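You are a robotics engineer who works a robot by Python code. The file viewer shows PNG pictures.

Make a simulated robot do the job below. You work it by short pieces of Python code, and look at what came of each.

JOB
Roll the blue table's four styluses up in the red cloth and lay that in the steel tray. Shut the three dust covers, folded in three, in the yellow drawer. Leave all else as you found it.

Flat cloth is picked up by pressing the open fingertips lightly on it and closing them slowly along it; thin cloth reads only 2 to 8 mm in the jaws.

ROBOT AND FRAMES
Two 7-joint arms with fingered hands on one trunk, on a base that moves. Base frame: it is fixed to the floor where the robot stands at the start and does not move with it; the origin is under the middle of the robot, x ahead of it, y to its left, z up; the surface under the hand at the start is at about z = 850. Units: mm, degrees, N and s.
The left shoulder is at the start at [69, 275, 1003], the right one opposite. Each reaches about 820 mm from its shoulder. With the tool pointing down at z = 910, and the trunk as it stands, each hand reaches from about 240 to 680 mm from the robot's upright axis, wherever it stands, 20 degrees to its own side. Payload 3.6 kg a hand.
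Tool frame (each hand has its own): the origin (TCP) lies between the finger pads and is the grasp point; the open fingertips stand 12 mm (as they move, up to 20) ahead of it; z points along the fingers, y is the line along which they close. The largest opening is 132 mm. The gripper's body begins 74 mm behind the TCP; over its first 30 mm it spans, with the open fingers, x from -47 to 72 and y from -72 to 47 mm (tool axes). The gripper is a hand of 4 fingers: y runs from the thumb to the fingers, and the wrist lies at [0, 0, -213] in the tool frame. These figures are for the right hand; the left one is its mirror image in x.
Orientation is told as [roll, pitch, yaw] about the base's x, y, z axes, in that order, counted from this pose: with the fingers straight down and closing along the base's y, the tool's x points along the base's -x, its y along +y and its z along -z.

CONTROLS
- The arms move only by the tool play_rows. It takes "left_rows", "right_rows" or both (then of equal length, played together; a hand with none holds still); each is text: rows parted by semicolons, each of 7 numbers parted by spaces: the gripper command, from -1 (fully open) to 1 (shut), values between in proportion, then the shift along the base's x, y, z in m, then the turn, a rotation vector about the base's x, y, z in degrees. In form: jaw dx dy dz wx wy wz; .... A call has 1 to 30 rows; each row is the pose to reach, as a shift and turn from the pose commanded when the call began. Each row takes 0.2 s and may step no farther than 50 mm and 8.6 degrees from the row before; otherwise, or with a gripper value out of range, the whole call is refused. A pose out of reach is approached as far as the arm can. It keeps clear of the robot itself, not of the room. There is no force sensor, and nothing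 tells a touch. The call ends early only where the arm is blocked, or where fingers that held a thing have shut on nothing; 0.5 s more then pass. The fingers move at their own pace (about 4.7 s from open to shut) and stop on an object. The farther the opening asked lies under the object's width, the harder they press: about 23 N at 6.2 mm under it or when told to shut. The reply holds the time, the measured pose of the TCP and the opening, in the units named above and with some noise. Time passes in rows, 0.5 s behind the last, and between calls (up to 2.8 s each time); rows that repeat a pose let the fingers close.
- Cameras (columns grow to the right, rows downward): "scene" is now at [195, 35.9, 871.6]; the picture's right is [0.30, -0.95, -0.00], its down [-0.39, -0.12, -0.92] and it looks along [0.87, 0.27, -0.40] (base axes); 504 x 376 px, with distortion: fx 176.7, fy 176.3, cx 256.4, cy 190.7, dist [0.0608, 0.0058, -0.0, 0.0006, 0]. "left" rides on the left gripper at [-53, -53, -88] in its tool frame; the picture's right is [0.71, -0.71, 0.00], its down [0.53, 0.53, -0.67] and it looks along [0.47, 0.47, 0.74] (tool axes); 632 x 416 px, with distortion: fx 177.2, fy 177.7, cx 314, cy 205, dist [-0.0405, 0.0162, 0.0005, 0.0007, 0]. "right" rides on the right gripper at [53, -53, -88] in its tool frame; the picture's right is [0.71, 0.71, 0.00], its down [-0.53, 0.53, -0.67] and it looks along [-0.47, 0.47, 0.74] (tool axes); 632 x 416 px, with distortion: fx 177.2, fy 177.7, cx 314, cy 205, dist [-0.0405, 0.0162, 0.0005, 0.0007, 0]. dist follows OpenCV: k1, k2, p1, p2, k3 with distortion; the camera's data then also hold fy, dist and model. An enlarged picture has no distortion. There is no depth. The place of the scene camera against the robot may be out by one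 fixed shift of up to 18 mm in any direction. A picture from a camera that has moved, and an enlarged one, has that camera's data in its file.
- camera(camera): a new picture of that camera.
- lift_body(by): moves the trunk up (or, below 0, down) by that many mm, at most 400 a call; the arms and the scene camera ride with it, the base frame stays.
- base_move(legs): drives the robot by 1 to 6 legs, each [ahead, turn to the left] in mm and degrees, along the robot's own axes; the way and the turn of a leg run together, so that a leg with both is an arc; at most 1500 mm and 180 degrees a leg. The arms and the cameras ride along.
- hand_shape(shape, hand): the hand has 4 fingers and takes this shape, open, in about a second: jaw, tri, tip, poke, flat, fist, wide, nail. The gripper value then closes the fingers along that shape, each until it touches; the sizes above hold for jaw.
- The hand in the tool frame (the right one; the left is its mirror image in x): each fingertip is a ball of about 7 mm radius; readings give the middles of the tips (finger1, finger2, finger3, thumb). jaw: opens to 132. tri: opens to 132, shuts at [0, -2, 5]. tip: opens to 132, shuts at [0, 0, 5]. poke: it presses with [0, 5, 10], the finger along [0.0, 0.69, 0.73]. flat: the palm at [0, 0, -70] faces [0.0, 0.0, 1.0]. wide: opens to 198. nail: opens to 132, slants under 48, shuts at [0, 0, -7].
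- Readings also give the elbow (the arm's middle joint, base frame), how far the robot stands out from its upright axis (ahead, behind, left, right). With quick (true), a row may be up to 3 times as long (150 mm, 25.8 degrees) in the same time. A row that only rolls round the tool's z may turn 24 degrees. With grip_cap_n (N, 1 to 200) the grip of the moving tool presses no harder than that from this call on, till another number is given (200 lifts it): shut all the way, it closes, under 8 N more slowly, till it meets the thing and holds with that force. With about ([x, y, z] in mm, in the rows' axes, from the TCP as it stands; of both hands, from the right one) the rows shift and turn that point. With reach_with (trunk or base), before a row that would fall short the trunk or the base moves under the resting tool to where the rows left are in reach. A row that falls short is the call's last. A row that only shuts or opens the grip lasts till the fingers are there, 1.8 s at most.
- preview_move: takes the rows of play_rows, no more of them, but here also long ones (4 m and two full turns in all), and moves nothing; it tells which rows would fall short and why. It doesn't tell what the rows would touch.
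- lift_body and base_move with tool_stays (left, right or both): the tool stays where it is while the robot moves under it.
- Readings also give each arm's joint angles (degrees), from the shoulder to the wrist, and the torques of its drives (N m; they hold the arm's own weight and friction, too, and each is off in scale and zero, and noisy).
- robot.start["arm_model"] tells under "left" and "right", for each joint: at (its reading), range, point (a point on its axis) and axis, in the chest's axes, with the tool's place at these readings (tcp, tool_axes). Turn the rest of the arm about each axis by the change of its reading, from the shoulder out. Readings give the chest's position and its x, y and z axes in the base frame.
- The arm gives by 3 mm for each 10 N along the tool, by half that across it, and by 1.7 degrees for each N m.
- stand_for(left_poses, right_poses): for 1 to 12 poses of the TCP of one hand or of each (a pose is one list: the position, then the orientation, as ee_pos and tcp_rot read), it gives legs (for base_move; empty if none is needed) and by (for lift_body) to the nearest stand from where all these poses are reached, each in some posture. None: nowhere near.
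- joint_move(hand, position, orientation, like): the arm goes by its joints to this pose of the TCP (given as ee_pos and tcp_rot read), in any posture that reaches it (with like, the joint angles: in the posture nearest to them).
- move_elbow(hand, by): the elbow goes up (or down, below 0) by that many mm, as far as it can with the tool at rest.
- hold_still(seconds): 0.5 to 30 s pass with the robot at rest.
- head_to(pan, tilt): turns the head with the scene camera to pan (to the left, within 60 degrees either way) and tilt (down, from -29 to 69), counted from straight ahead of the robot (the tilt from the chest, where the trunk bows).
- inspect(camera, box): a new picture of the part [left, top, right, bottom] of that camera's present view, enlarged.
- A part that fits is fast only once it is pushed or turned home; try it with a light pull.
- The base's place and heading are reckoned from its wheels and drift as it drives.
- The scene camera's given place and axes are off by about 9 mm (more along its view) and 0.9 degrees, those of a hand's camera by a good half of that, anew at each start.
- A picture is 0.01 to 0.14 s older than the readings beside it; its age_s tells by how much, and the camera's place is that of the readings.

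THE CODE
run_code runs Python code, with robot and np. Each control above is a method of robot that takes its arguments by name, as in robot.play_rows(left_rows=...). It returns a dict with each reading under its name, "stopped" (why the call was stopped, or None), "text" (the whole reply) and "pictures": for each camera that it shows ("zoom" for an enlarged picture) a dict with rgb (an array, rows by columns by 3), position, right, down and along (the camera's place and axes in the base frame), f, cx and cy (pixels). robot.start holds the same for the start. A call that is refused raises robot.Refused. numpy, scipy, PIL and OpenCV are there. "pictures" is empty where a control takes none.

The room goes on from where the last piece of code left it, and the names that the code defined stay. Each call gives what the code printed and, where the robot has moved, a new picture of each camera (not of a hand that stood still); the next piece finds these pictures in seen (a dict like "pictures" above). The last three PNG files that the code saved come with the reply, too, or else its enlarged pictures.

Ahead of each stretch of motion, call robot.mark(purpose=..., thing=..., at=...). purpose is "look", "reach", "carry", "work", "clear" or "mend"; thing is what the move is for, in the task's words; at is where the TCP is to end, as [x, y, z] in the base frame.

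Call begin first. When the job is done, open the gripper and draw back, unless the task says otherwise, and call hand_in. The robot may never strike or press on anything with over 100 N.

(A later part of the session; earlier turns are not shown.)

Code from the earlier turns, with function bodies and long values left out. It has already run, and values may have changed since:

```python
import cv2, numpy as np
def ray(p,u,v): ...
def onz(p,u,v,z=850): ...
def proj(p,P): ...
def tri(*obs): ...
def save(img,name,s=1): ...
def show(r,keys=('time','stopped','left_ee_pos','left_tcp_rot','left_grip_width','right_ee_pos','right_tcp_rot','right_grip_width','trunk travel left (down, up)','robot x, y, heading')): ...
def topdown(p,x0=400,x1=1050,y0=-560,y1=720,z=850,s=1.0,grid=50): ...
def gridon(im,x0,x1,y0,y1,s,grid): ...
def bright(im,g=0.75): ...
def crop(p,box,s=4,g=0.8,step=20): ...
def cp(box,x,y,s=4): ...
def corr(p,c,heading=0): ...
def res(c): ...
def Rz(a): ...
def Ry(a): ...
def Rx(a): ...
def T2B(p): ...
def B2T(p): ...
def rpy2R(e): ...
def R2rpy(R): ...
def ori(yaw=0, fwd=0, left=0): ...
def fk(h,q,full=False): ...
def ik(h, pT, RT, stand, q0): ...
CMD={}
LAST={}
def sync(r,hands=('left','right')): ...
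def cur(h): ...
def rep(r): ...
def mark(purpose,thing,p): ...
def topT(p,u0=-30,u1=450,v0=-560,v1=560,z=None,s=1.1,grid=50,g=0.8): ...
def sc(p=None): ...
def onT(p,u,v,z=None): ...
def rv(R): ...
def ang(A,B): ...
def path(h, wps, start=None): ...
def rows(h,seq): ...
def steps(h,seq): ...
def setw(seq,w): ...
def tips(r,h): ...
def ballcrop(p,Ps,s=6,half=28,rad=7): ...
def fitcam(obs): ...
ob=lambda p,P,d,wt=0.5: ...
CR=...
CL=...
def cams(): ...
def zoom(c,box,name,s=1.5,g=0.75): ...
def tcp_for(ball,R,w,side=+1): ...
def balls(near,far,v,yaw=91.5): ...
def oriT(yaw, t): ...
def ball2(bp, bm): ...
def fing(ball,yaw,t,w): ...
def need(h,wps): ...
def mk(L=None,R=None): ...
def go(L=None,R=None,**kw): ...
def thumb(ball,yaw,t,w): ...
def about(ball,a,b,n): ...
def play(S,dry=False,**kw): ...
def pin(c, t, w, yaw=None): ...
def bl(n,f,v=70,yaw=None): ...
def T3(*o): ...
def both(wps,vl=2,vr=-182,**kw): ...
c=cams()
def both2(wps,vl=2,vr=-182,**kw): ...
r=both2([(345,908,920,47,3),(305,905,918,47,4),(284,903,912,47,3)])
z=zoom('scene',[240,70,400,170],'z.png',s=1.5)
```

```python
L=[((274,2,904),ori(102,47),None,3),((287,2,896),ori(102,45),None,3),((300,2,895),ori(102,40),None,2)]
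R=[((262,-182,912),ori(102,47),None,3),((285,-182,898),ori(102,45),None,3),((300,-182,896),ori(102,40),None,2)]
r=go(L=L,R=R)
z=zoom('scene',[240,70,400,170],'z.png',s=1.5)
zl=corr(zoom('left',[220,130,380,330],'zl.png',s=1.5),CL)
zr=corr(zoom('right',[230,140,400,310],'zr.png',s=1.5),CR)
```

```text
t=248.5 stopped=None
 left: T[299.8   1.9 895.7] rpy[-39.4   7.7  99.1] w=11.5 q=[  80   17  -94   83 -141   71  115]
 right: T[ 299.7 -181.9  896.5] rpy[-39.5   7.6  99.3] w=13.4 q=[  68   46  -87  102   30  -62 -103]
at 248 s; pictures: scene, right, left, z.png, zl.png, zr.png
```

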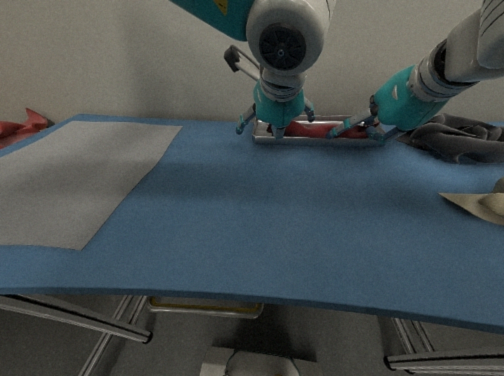

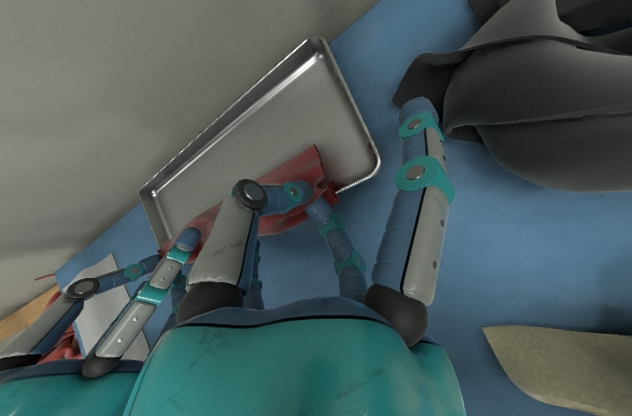

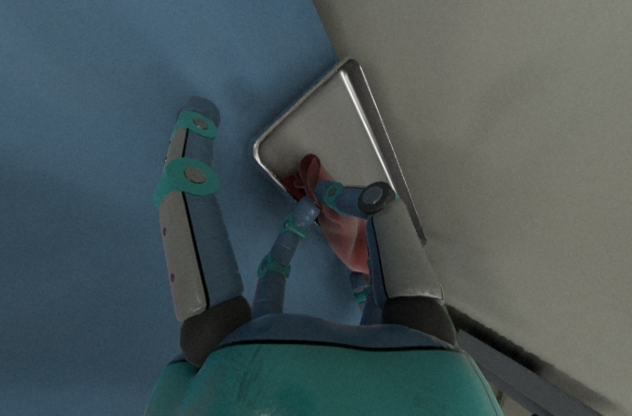

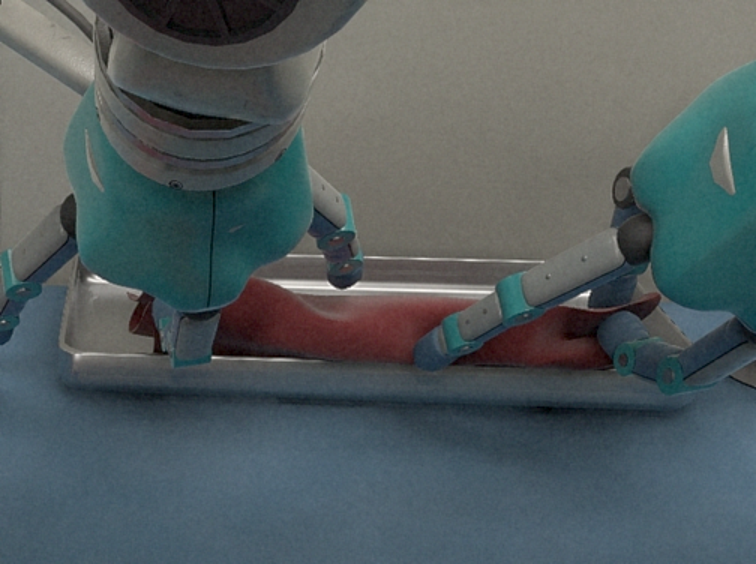

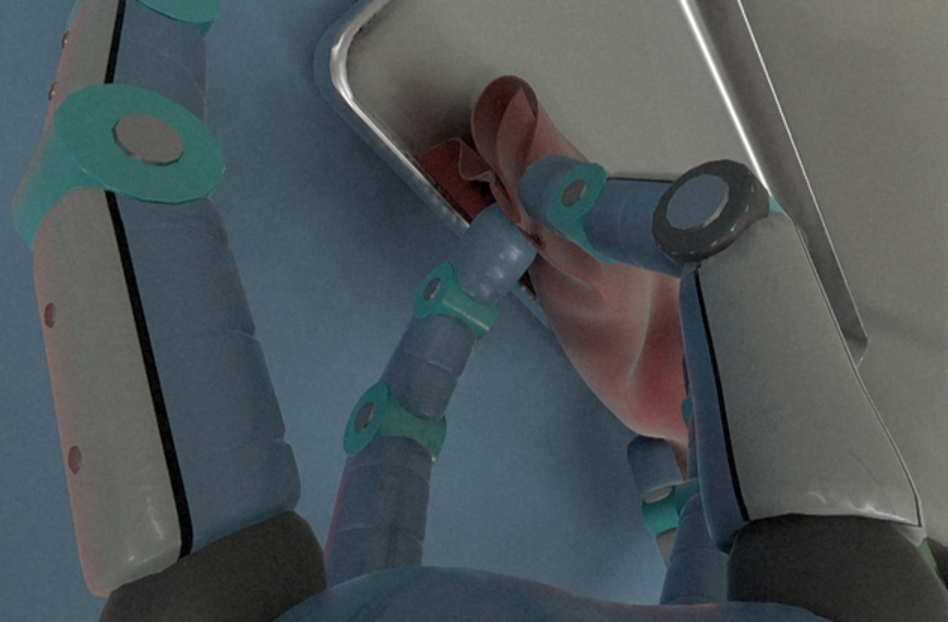

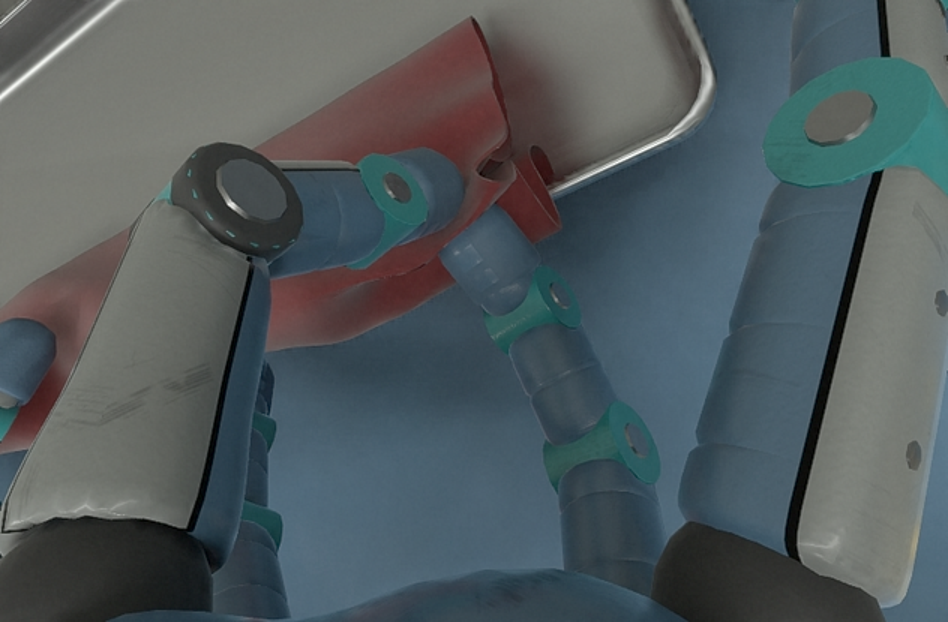

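```python
r=both2([(318,896,897,32,3),(329,887,888,20,4)])
print([B2T(x) for x in tips(r,'right')]);print([B2T(x) for x in tips(r,'left')])
z=zoom('scene',[240,70,400,170],'z.png',s=1.5)
zl=corr(zoom('left',[220,130,380,330],'zl.png',s=1.5),CL)
zr=corr(zoom('right',[230,140,400,310],'zr.png',s=1.5),CR)
```

```text
t=250.9 stopped=None
 left: T[328.7   2.1 887.7] rpy[-19.5   4.2 101. ] w=11.2 q=[  80   13  -86   60 -113   66   84]
 right: T[ 329.2 -182.6  888.4] rpy[-19.9   4.2 101.3] w=13.4 q=[  74   39  -86   80   66  -60 -130]
[array([ 345.7, -256.2,  890.5]), array([ 325.5, -183.6,  886.4]), array([ 316.2, -108.2,  879.5]), array([ 335.5, -181.7,  888.7])]
[array([316.5,  75.5, 878.4]), array([325.4,   1.1, 885.2]), array([343.6, -72.4, 889.6]), array([337.8,   3.8, 887.7])]
at 251 s; pictures: scene, right, left, z.png, zl.png, zr.png
```

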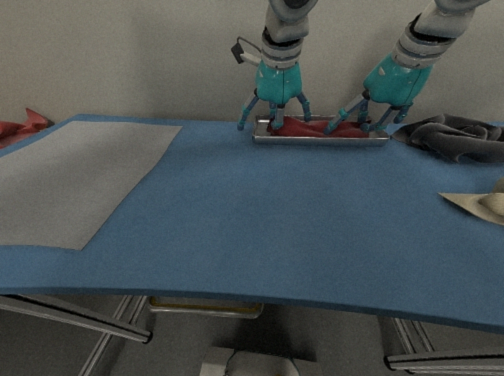

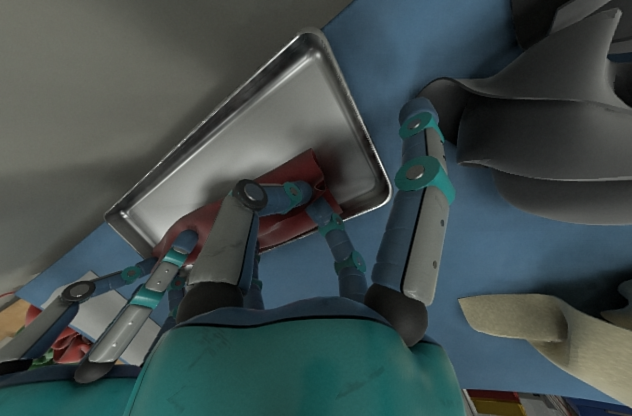

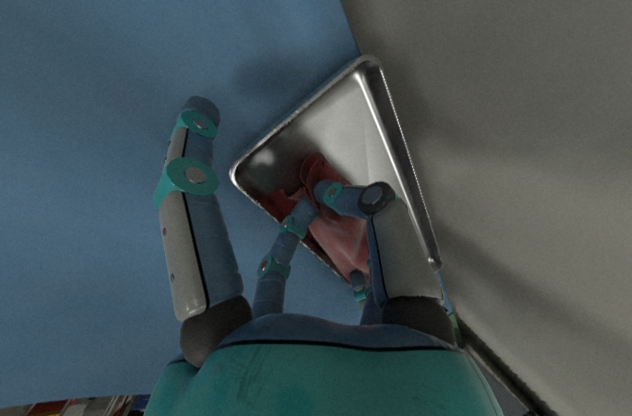

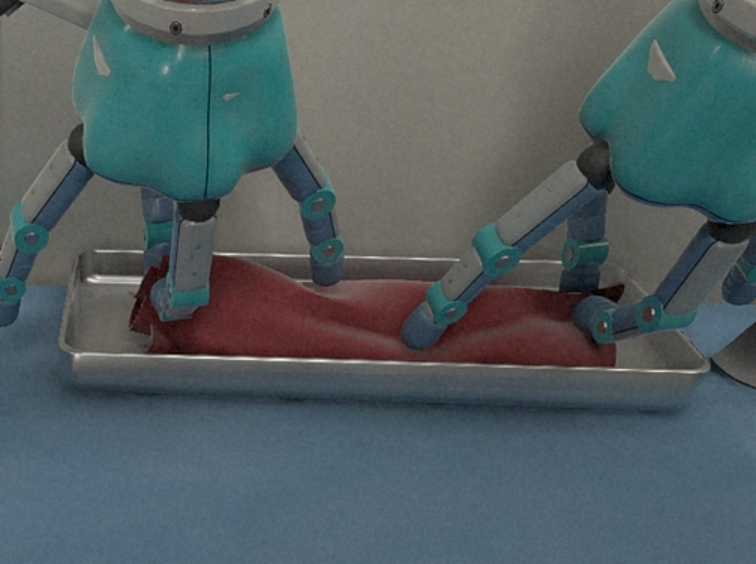

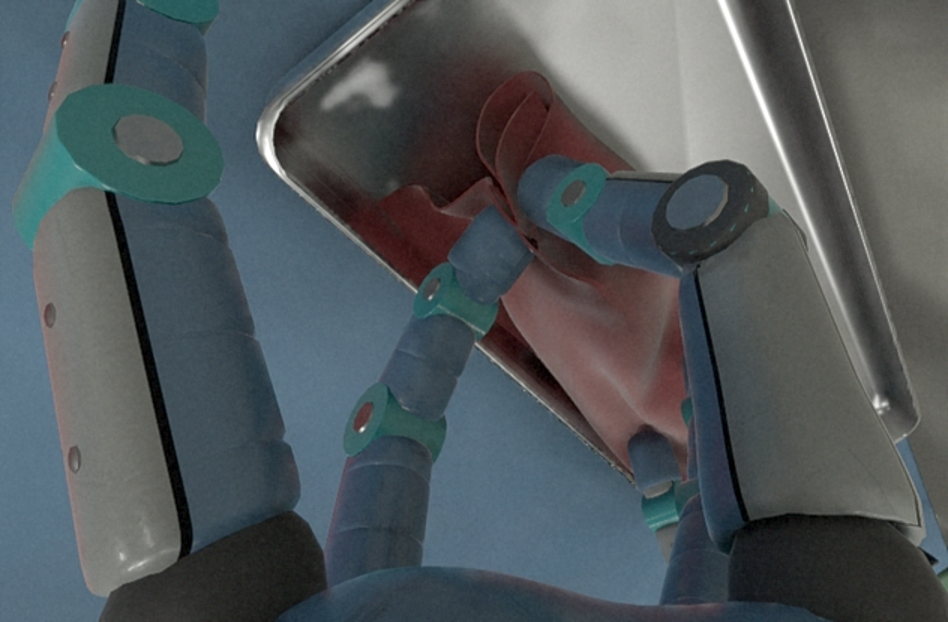

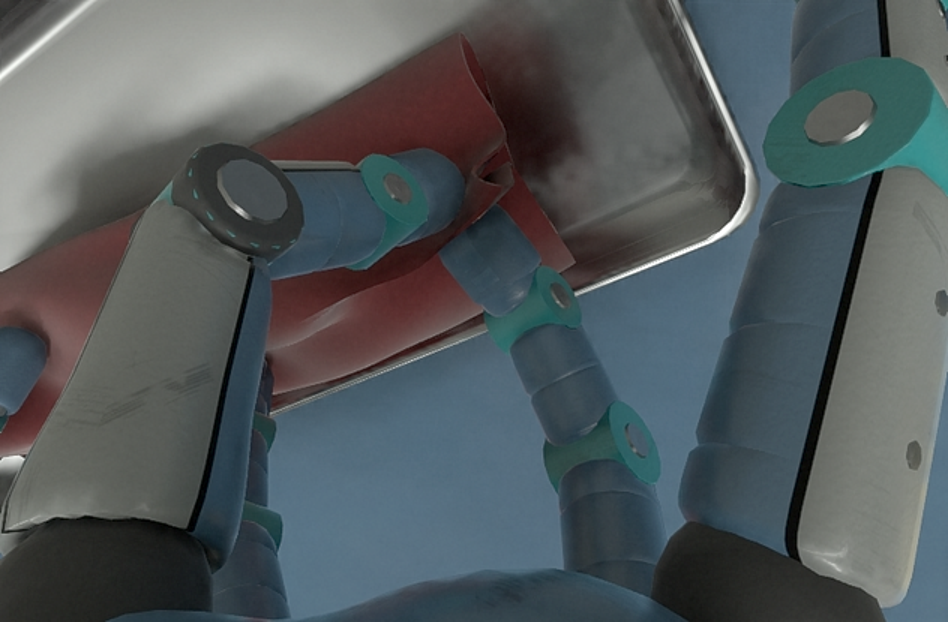

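```python
mark('clear','red cloth roll',(322,-90,950))
L=[((331,2,885),ori(102,16),0,2),(None,None,28,5),((332,2,905),None,30,3),((322,4,955),ori(102,10),40,4)]
R=[((331,-182,886),ori(102,16),0,2),(None,None,28,5),((332,-182,905),None,30,3),((322,-184,955),ori(102,10),40,4)]
r=go(L=L,R=R)
z=zoom('scene',[240,70,400,170],'z.png',s=1.5)
zl=corr(zoom('left',[220,130,420,330],'zl.png',s=1.5),CL)
zr=corr(zoom('right',[200,140,400,330],'zr.png',s=1.5),CR)
```

```text
t=255.1 stopped=None
 left: T[322.2   4.  955.7] rpy[ -9.6   2.2 101.6] w=39.0 q=[  86   14  -79   56 -100   77   74]
 right: T[ 321.6 -184.8  954.7] rpy[-10.    1.9 101.8] w=39.4 q=[  80   40  -80   77   82  -73 -140]
at 255 s; pictures: scene, right, left, z.png, zl.png, zr.png
```

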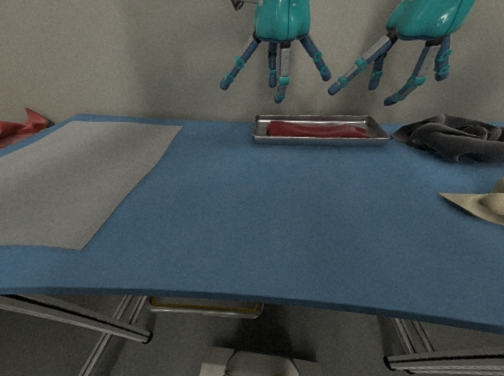

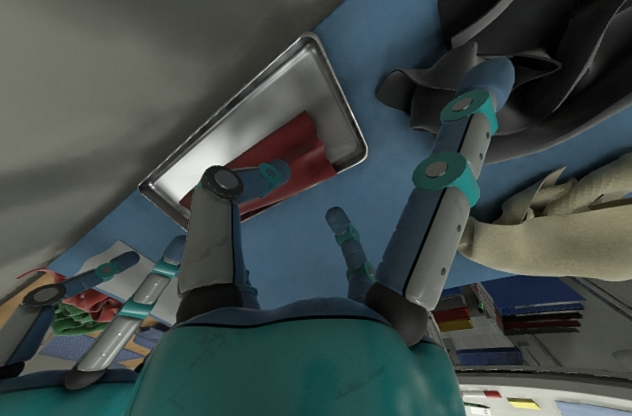

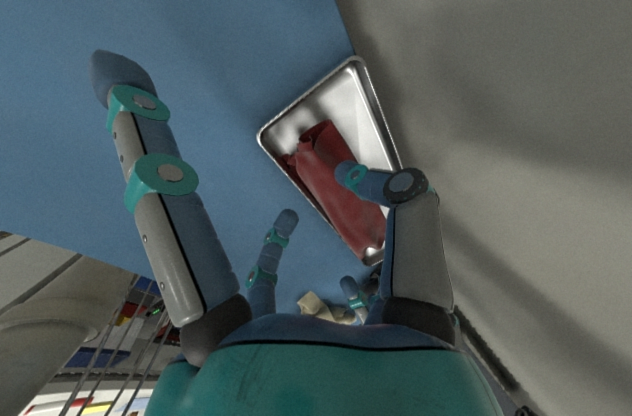

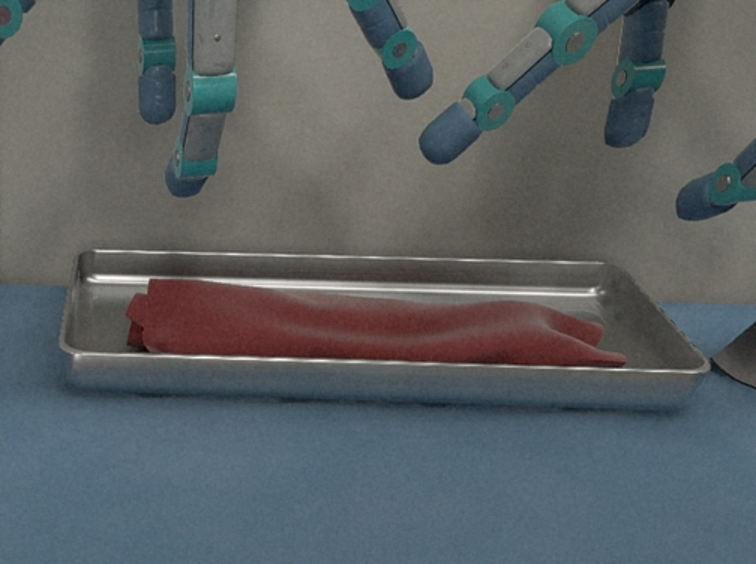

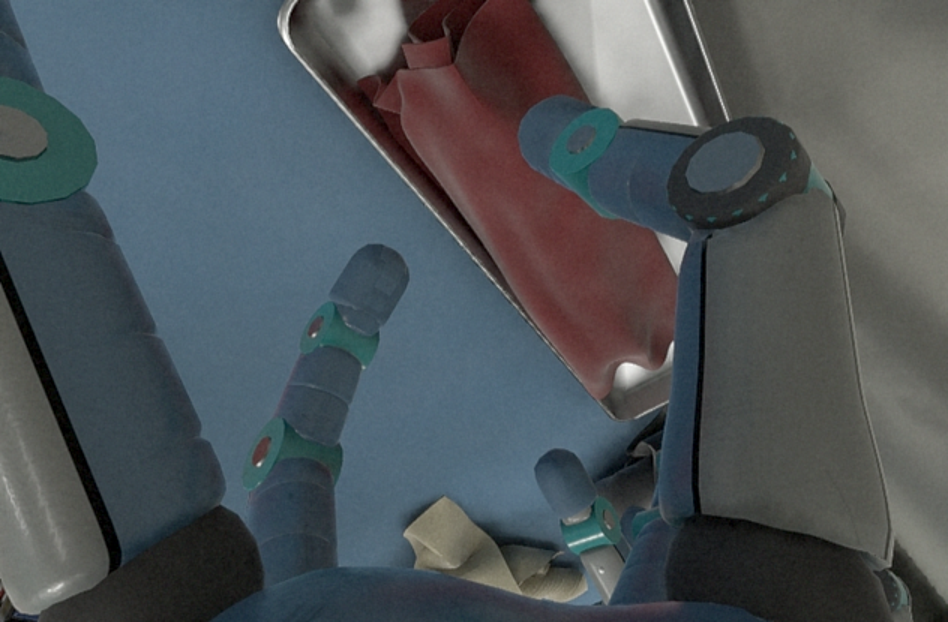

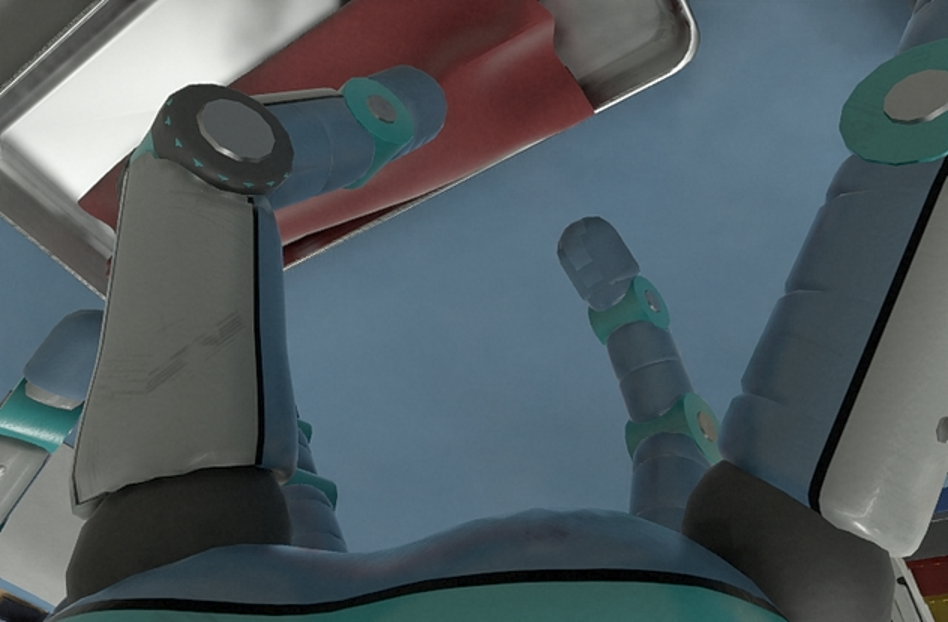

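```python
print(r['text'])
zd=corr(zoom('right',[360,0,632,200],'zd.png',s=1.5,g=0.6),CR)
zb=corr(zoom('right',[440,130,632,300],'zb.png',s=1.5,g=0.8),CR)
zs=zoom('scene',[380,100,504,240],'zs.png',s=1.5,g=0.6)
```

```text
time: 255.1
left_ee_pos: [813.5, 106.6, 955.7]
left_tcp_rot: [-9.6, 2.2, 108.3]
left_grip_width: 39.0
left_shape: tip
left_fingertips: [[-96.6, 0.0, -9.9], [0.0, 27.0, 6.1], [95.4, 0.3, -10.2], [0.4, -26.7, 5.2]]
left_joint angles: [85.7, 14.0, -79.2, 56.2, -100.1, 77.0, 74.4]
left_joint torques: [18.11, 4.36, 4.55, 0.16, -0.18, 0.04, 0.07]
left_elbow: [586.0, 317.0, 1209.0]
right_ee_pos: [835.0, -81.0, 954.7]
right_tcp_rot: [-10.0, 1.9, 108.5]
right_grip_width: 39.4
right_shape: tip
right_fingertips: [[96.2, -0.4, -9.2], [-0.1, 25.3, 4.4], [-96.0, 0.4, -8.7], [0.6, -25.1, 5.4]]
right_joint angles: [79.8, 40.4, -80.4, 77.1, 81.7, -72.6, -140.4]
right_joint torques: [15.67, 4.57, 5.38, -0.36, -0.16, 0.16, -0.1]
right_elbow: [614.9, -305.0, 1220.0]
left joints allow a turn about the tool's z of: [240.0, -100.0]
right joints allow a turn about the tool's z of: [360.0, -30.0]
trunk travel left (down, up): [-500.0, 176.0]
robot x, y, heading: [253.1, 49.6, 4.1]
stands out: [640.0, 260.0, 340.0, 460.0]
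chest position: [256.0, 53.8, 1223.8]
chest axes: [[0.9973, 0.0725, -0.0111], [-0.0725, 0.9974, 0.0003], [0.0111, 0.0005, 0.9999]]
head pan, tilt: [5.0, 45.0]
at 255 s; pictures: zd.png, zb.png, zs.png
```

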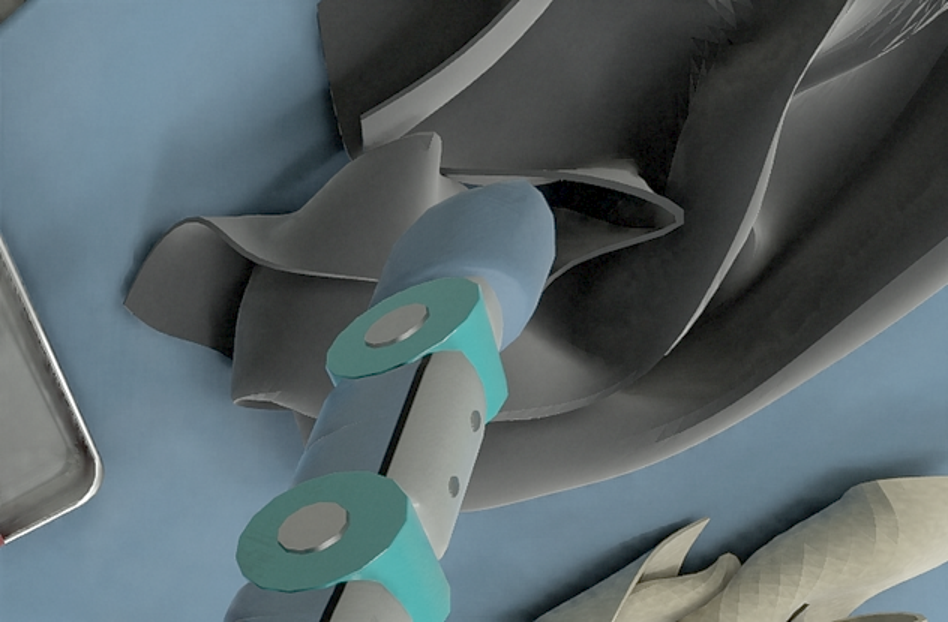

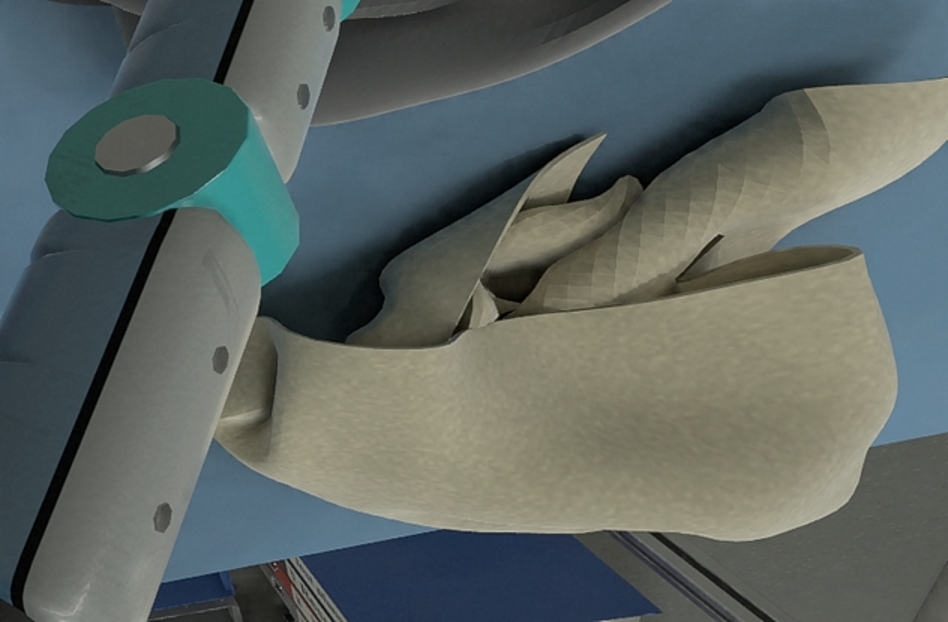

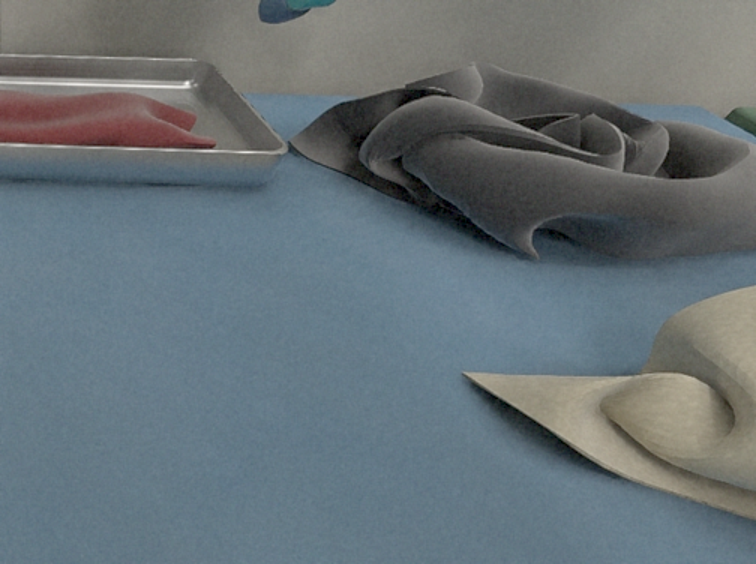

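```python
robot.mark(purpose='look',thing='dust covers',at=[round(float(x),1) for x in CMD['right'][0]])
r=robot.head_to(pan=-42,tilt=35);LAST.update(r)
p=sc()
save(bright(p['rgb']),'s.png',2)
save(topT(p,30,440,-560,-180,z=860,s=2.2,g=0.7),'t.png',1)
```

```text
at 257 s; pictures: scene, s.png, t.png
```

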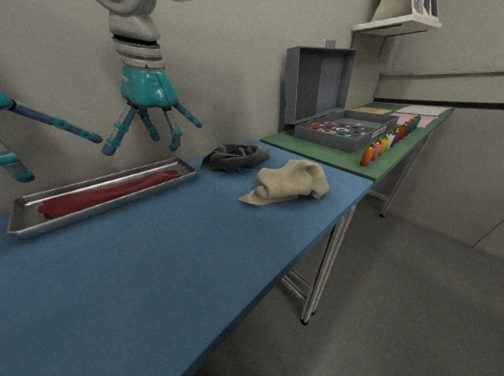

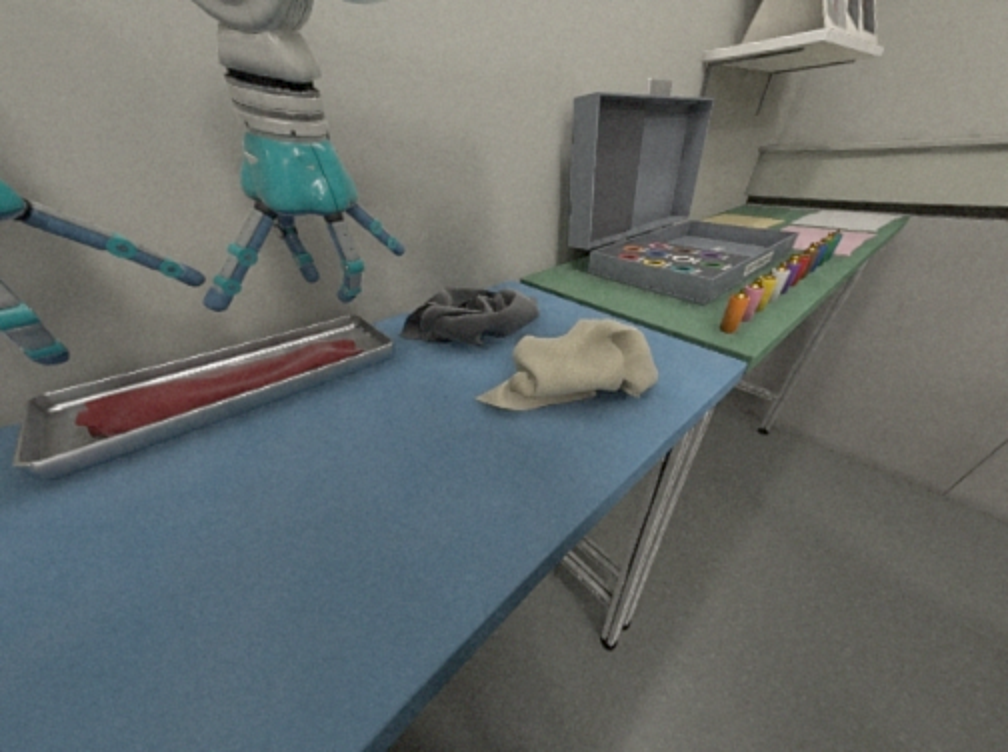

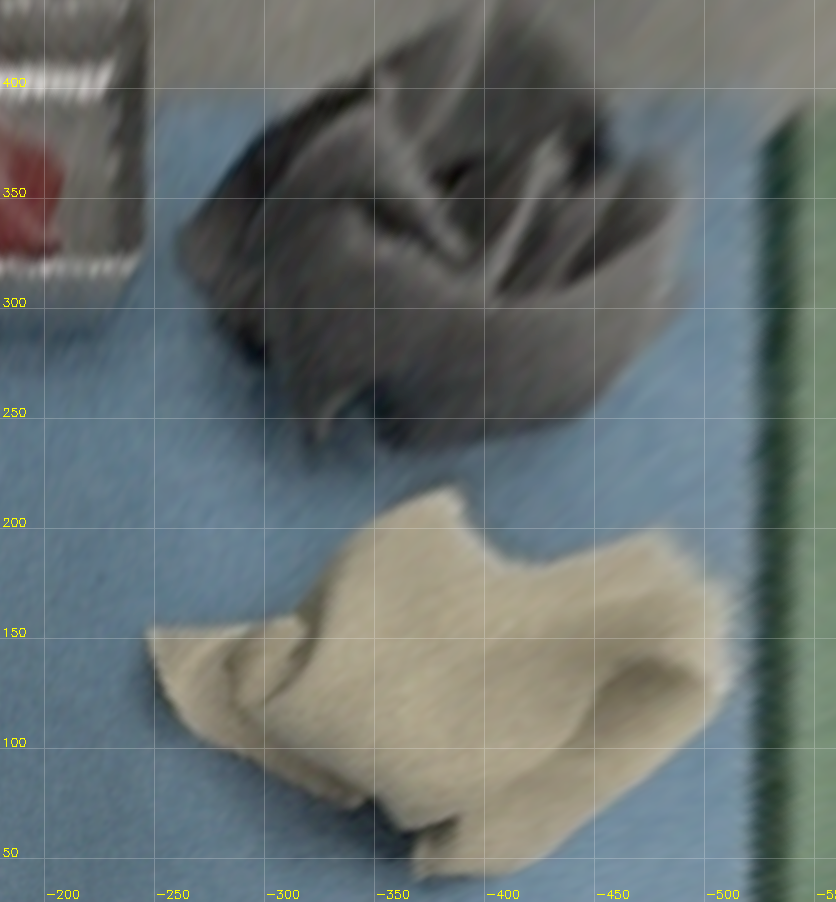

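```python
zs1=zoom('scene',[232,145,337,222],'zs1.png',s=1.5,g=0.8)
zs2=zoom('scene',[192,128,280,190],'zs2.png',s=1.5,g=0.55)
c=cams()
save(topT(c['right'],30,440,-560,-180,z=870,s=2.2,g=0.7),'t.png',1)
print(T3((zs1,0+38,0+365),(zs,463,372)))
am=robot.start['arm_model'];print({k:(v if k not in('left','right') else '...') for k,v in am.items()})
print([k for k in robot.start.keys()])
print(robot.start['text'][:1500] if 'text' in robot.start else '')
```

```text
(array([ 179.8, -267.4,  840.6]), 4.4)
{'left': '...', 'right': '...'}
['stopped', 'text', 'time', 'left_ee_pos', 'left_tcp_rot', 'left_grip_width', 'left_shape', 'left_fingertips', 'left_joint angles', 'left_joint torques', 'left_elbow', 'right_ee_pos', 'right_tcp_rot', 'right_grip_width', 'right_shape', 'right_fingertips', 'right_joint angles', 'right_joint torques', 'right_elbow', 'trunk travel left (down, up)', 'robot x, y, heading', 'stands out', 'chest position', 'chest axes', 'head pan, tilt', 'pictures', 'arm_model']
time: 0.0
left_ee_pos: [346.9, 328.4, 957.6]
left_tcp_rot: [-0.3, 0.2, -0.1]
left_grip_width: 131.8
left_shape: jaw
left_fingertips: [[-72.7, 0.2, 5.0], [-0.1, 73.1, 5.0], [73.0, -0.1, 4.8], [0.2, -73.4, 5.0]]
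left_joint angles: [109.4, 95.5, -72.5, 125.0, -59.4, 98.2, -34.1]
left_joint torques: [8.46, 1.18, 4.61, -1.98, -0.06, 0.01, 0.06]
left_elbow: [167.0, 550.0, 1115.9]
right_ee_pos: [512.8, -98.3, 960.3]
right_tcp_rot: [-0.1, 0.0, -0.2]
right_grip_width: 131.8
right_shape: jaw
right_fingertips: [[72.4, 0.5, 4.9], [-0.5, 72.3, 4.8], [-72.0, 0.1, 5.5], [0.4, -72.4, 3.9]]
right_joint angles: [115.0, 41.6, -77.3, 76.9, 111.0, -98.1, -28.4]
right_joint torques: [14.92, 3.75, 5.4, -1.36, -0.04, 0.04, -0.11]
right_elbow: [351.9, -334.0, 1123.9]
trunk travel left (down, up): [-258.0, 418.0]
robot x, y, heading: [0.4, -1.2, -0.0]
stands out: [590.0, 250.0, 620.0, 400.0]
chest position: [28.1, 0.0, 980.5]
chest axes: [[0.9914, -0.0001, -0.1308], [0.0, 1.0, 0.0], [0.1308, 0.0, 0.9914]]
head pan, tilt: [17.3, 23.7]
at 257 s; pictures: zs1.png, zs2.png, t.png
```

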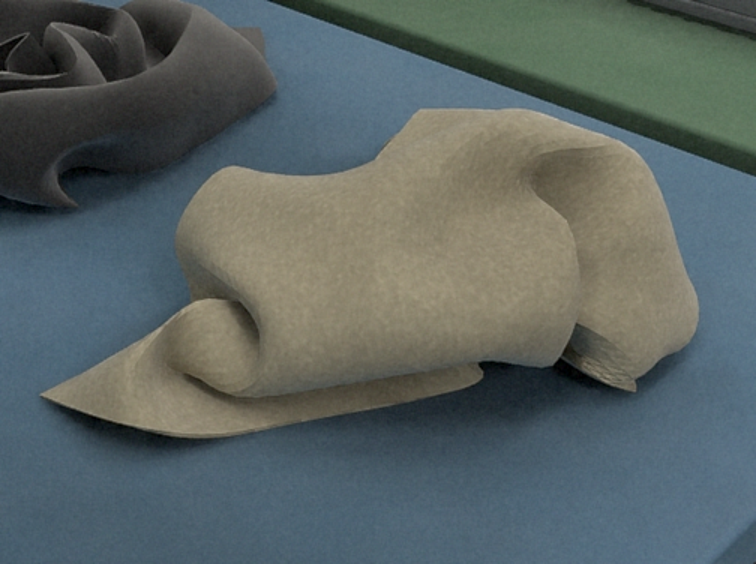

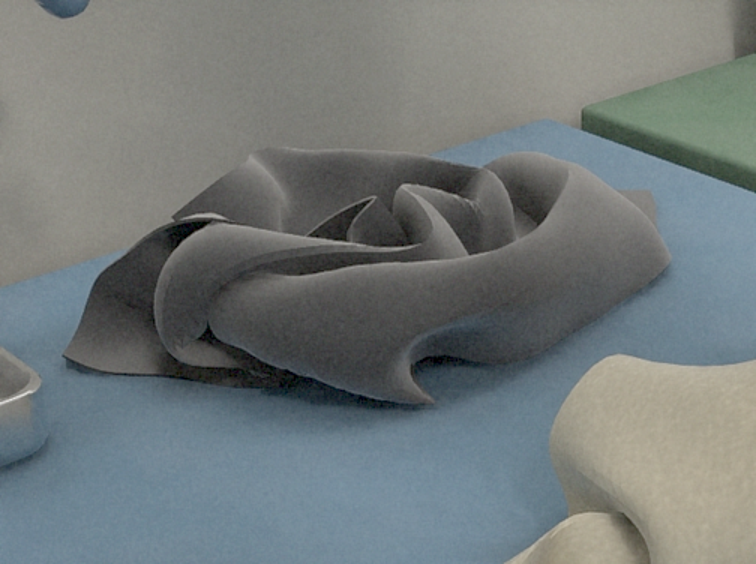

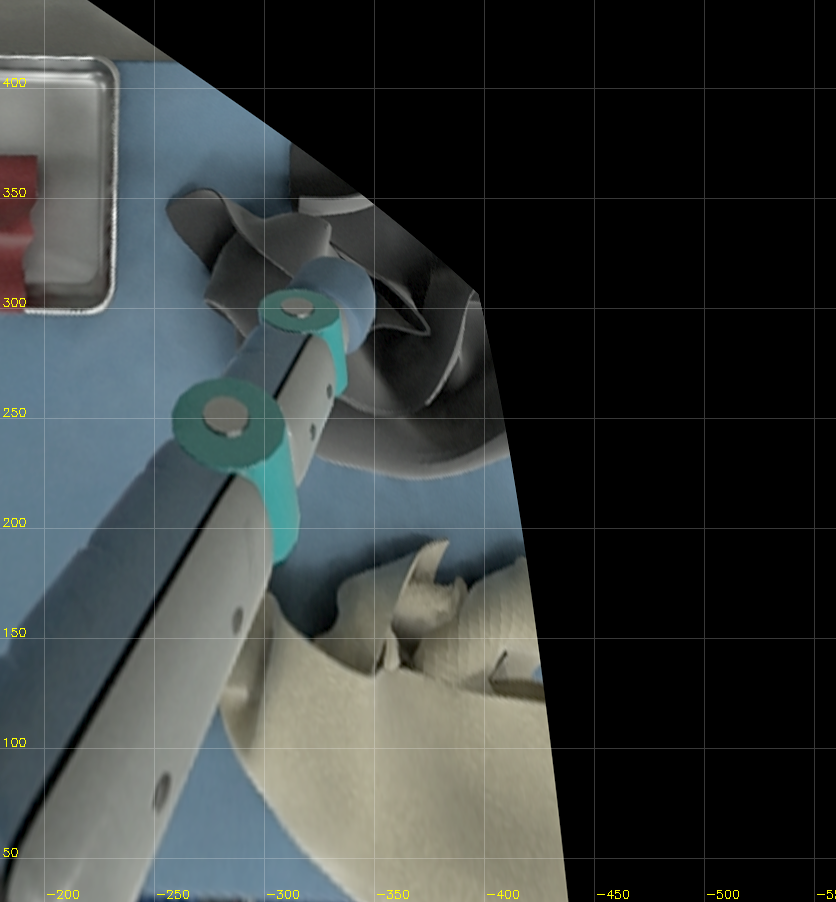

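```python
zt=corr(zoom('left',[0,200,200,416],'zt.png',s=1.5,g=0.7),CL)
print(B2T(zt['position']))
def mark_pts(p,pts,name,s=1.5,g=0.7):
    im=bright(p['rgb'],g);im=cv2.resize(np.ascontiguousarray(im),None,fx=s,fy=s,interpolation=cv2.INTER_CUBIC)
    for q in pts:
        uv=proj(p,np.array([T2B(q[:3])]))[0]*s
        if np.all(np.abs(uv)<5000):
            cv2.circle(im,(int(uv[0]),int(uv[1])),3,(255,255,0),-1)
            if len(q)>3: cv2.putText(im,str(q[3]),(int(uv[0])+4,int(uv[1])-3),cv2.FONT_HERSHEY_SIMPLEX,0.4,(255,255,0),1)
    save(im,name,1)
mark_pts(c['left'],[(-241+d,13,z,f'{d},{z}') for d in(0,100) for z in(700,900,1100)]+[(-241,13+d,z,f'v{d}') for d in(-100,100) for z in(900,)],'l.png',s=2)
print(am['left'])
```

```text
[ 347.8   67.2 1049. ]
{'at': [109.36, 95.48, -72.47, 124.96, -59.42, 98.16, -34.08], 'range': [[-66.0, 170.0], [-23.0, 147.0], [-147.0, 147.0], [2.0, 144.0], [-164.0, 164.0], [-115.0, 115.0], [-172.0, 172.0]], 'point': [[18.9, 214.5, 1.4], [37.8, 274.7, 27.0], [55.7, 360.4, 60.1], [120.2, 549.8, 152.3], [186.7, 490.1, 189.2], [290.5, 329.5, 231.4], [297.6, 329.2, 176.9]], 'axis': [[0.0003, -0.9553, -0.2956], [-0.3323, -0.2788, 0.901], [-0.1911, -0.9156, -0.3539], [0.5951, 0.1786, -0.7836], [-0.5303, 0.8199, -0.2158], [0.8227, 0.5592, 0.1029], [-0.1277, 0.0054, 0.9918]], 'slides': [False, False, False, False, False, False, False], 'tcp': [317.7, 328.4, 20.3], 'tool_axes': [[-0.9918, 0.0014, -0.1277], [0.0021, 1.0, -0.0051], [0.1277, -0.0054, -0.9918]]}
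at 257 s; pictures: zt.png, l.png
```

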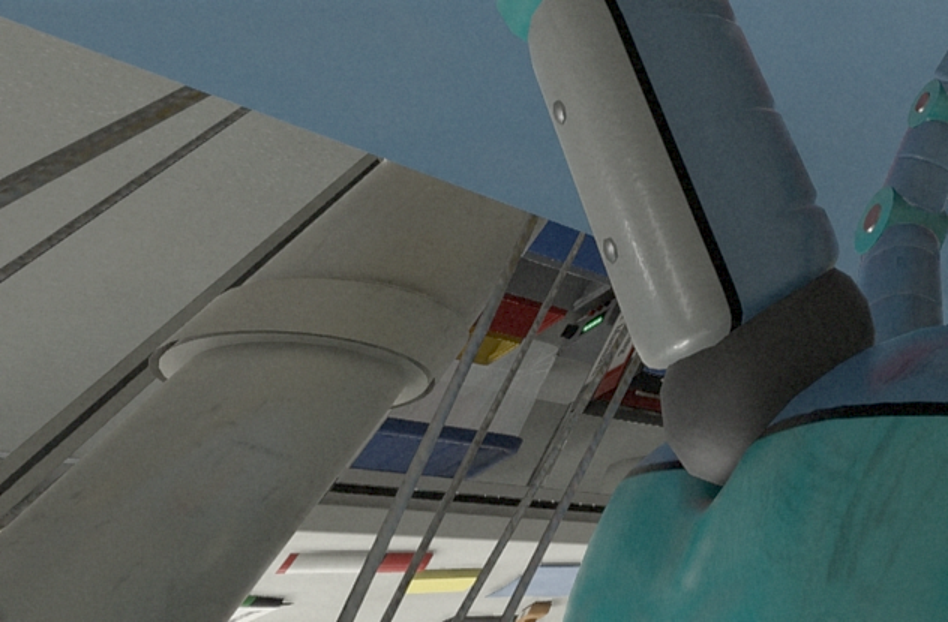

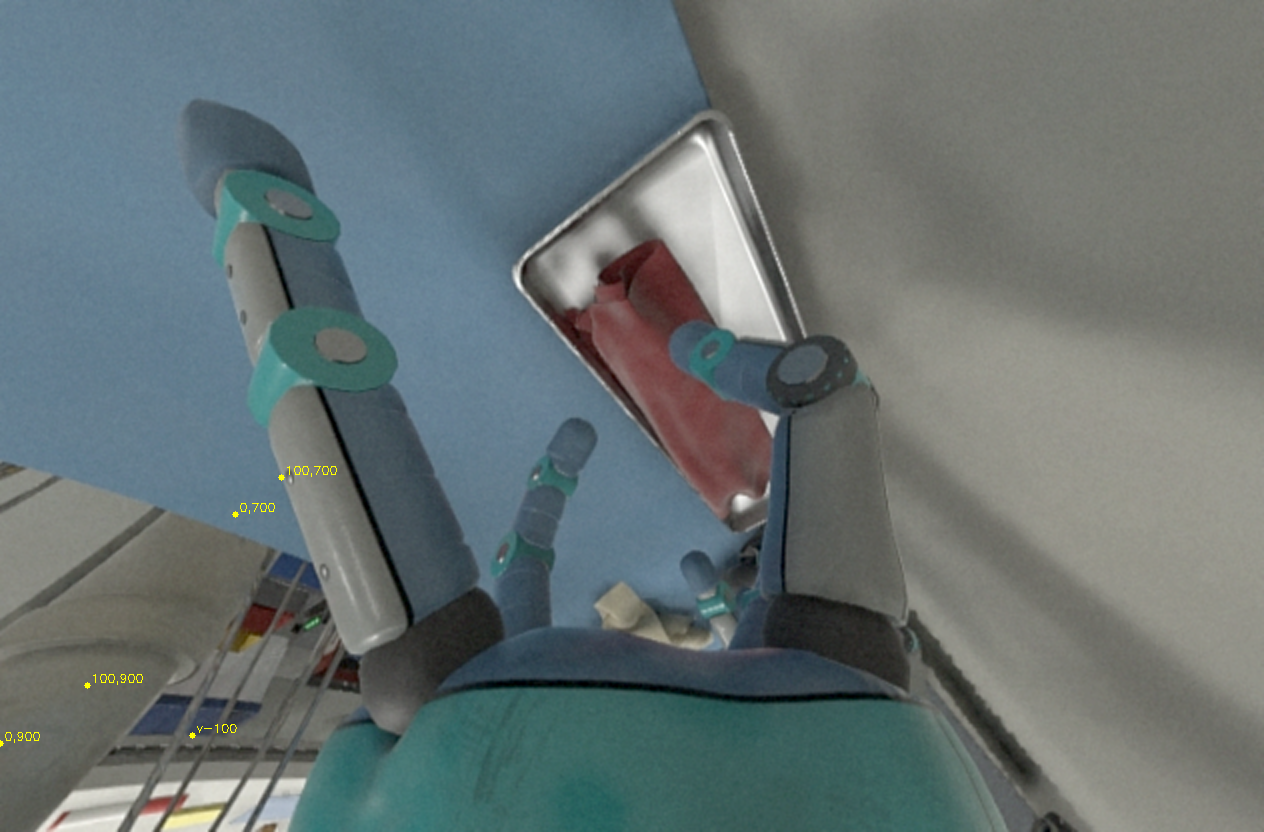

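```python
o=np.array(zt['position'])
ax=np.array([253.1,49.6])
for px in [(150,365),(436,392),(385,160),(530,215),(5,525),(235,618),(290,333)]:
    d=ray(zt,px[0]/1.5,px[1]/1.5);dh=d[:2]/np.linalg.norm(d[:2]);rel=ax-o[:2]
    s=rel@dh;print(px,'offset',round(float(np.cross(dh,rel)),1),'z',round(float(o[2]+d[2]*s/np.linalg.norm(d[:2]))))
```

```text
(150, 365) offset 52.3 z 864
(436, 392) offset -71.5 z 861
(385, 160) offset 50.4 z 721
(530, 215) offset -52.3 z 729
(5, 525) offset 43.1 z 929
(235, 618) offset -55.7 z 962
(290, 333) offset 15.1 z 838
at 257 s; pictures: none, as the robot has not moved
```

```python
print('tip',T3((zs2,63,355),(zd,125,305)),T3((zs,289,143),(zd,125,305)))
print(onT(zd,125/1.5,305/1.5,853),onT(zs2,63/1.5,355/1.5,853))
def epi(pa,a,pb,zs_,name=None):
    o=np.array(pa['position']);d=ray(pa,a[0]/1.5,a[1]/1.5);out=[]
    for zz in zs_:
        X=o+d*(zz-o[2])/d[2];out.append((zz,np.round(B2T(X)[:2]),np.round(proj(pb,np.array([X]))[0]*1.5)))
    return out
for a in [(140,265),(165,235),(200,218),(250,260),(230,357),(180,338),(233,400)]:
    print(a,epi(zd,a,zs2,[852,862,872,882,892]))
zd2=corr(zoom('right',[365,45,465,145],'zd2.png',s=1.5,g=0.55),CR)
zs3=zoom('scene',[196,140,244,178],'zs3.png',s=1.5,g=0.5)
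```

```text
tip (array([ 341.3, -260.4,  855.2]), 2.7) (array([ 341.4, -259.3,  853.7]), 1.3)
[ 341.9 -258.2  853. ] [ 345.7 -265.2  853. ]
(140, 265) [(852, array([ 349., -266.]), array([ 61., 353.])), (862, array([ 350., -264.]), array([ 48., 326.])), (872, array([ 351., -262.]), array([ 35., 299.])), (882, array([ 352., -260.]), array([ 22., 270.])), (892, array([ 353., -258.]), array([  8., 241.]))]
(165, 235) [(852, array([ 352., -275.]), array([ 80., 342.])), (862, array([ 353., -272.]), array([ 67., 316.])), (872, array([ 354., -270.]), array([ 54., 289.])), (882, array([ 354., -268.]), array([ 40., 261.])), (892, array([ 355., -265.]), array([ 26., 232.]))]
(200, 218) [(852, array([ 351., -284.]), array([109., 335.])), (862, array([ 351., -281.]), array([ 95., 309.])), (872, array([ 352., -279.]), array([ 80., 282.])), (882, array([ 353., -276.]), array([ 65., 255.])), (892, array([ 354., -273.]), array([ 50., 227.]))]
(250, 260) [(852, array([ 333., -293.]), array([160., 344.])), (862, array([ 335., -290.]), array([144., 317.])), (872, array([ 336., -287.]), array([127., 290.])), (882, array([ 338., -283.]), array([110., 262.])), (892, array([ 340., -280.]), array([ 93., 234.]))]
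(230, 357) [(852, array([ 311., -281.]), array([164., 380.])), (862, array([ 313., -278.]), array([147., 351.])), (872, array([ 316., -275.]), array([129., 321.])), (882, array([ 319., -273.]), array([112., 291.])), (892, array([ 322., -270.]), array([ 94., 260.]))]
(180, 338) [(852, array([ 324., -269.]), array([109., 377.])), (862, array([ 326., -267.]), array([ 95., 348.])), (872, array([ 328., -265.]), array([ 80., 319.])), (882, array([ 331., -263.]), array([ 64., 288.])), (892, array([ 333., -261.]), array([ 48., 258.]))]
(233, 400) [(852, array([ 297., -278.]), array([178., 398.])), (862, array([ 301., -275.]), array([160., 368.])), (872, array([ 304., -273.]), array([142., 337.])), (882, array([ 308., -270.]), array([124., 305.])), (892, array([ 311., -268.]), array([105., 273.]))]
at 257 s; pictures: zd2.png, zs3.png
```

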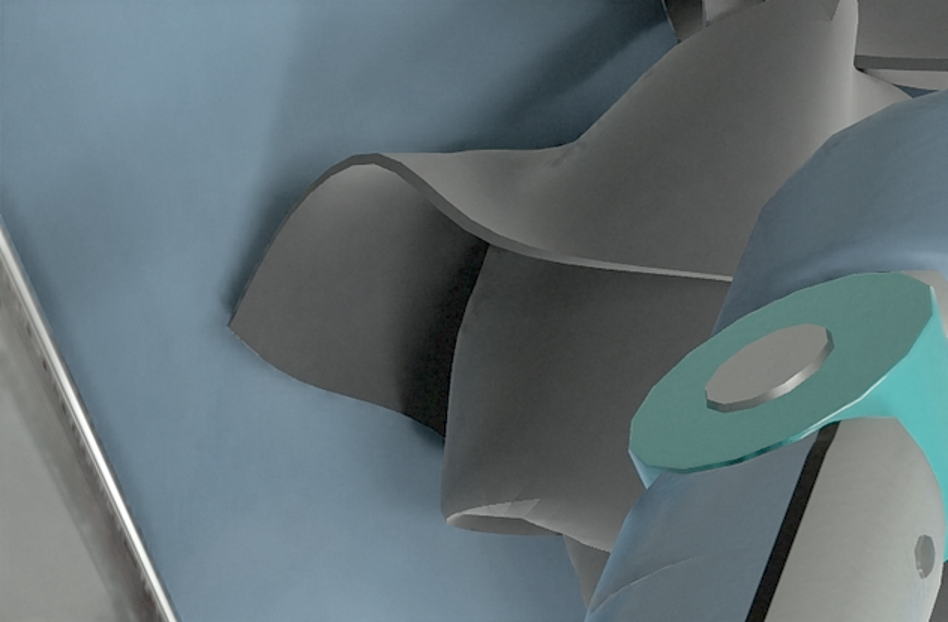

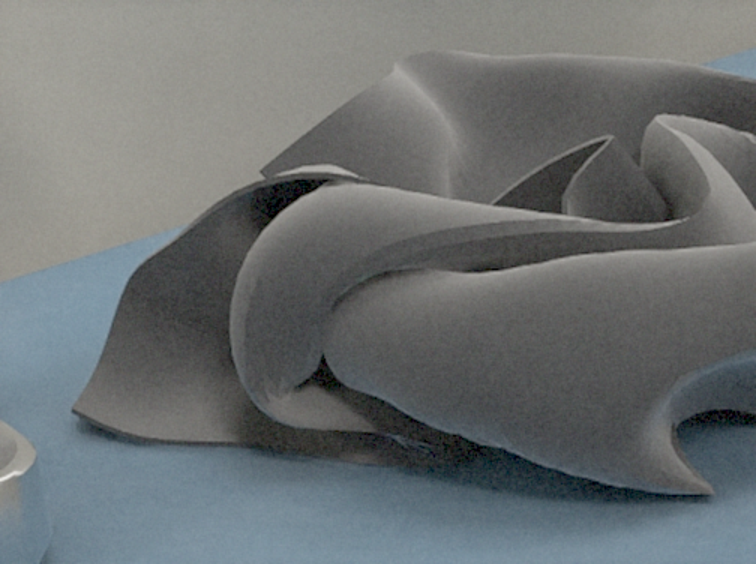

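```python
RD=ori(56.5,4,6)
cD=np.array([336.,-275,858.5])
pD=cD-RD@np.array([0,0,5.])
mark('reach','dark dust cover, corner',pD)
r=go(R=[((334,-255,940),ori(72,6,4),44,5),(pD+[0,0,42],RD,44,4)])
print([B2T(x) for x in tips(r,'right')])
zr=corr(zoom('right',[230,110,400,290],'zr.png',s=1.5,g=0.6),CR)
z=zoom('scene',[170,110,270,190],'z.png',s=1.5,g=0.6)
```

```text
t=259.0 stopped=None
 left: T[322.1   4.2 955.5] rpy[ -9.7   2.1 101.6] w=39.0 q=[  86   14  -79   56 -100   77   74]
 right: T[ 335.3 -276.   905.1] rpy[-0.1 -7.  56.7] w=43.8 q=[  72   43  -76   61   91  -70 -119]
[array([ 282.6, -357. ,  902.5]), array([ 312.8, -259.9,  900.2]), array([ 386.7, -197. ,  925.4]), array([ 359.7, -291.9,  900.4])]
at 259 s; pictures: scene, right, zr.png, z.png
```

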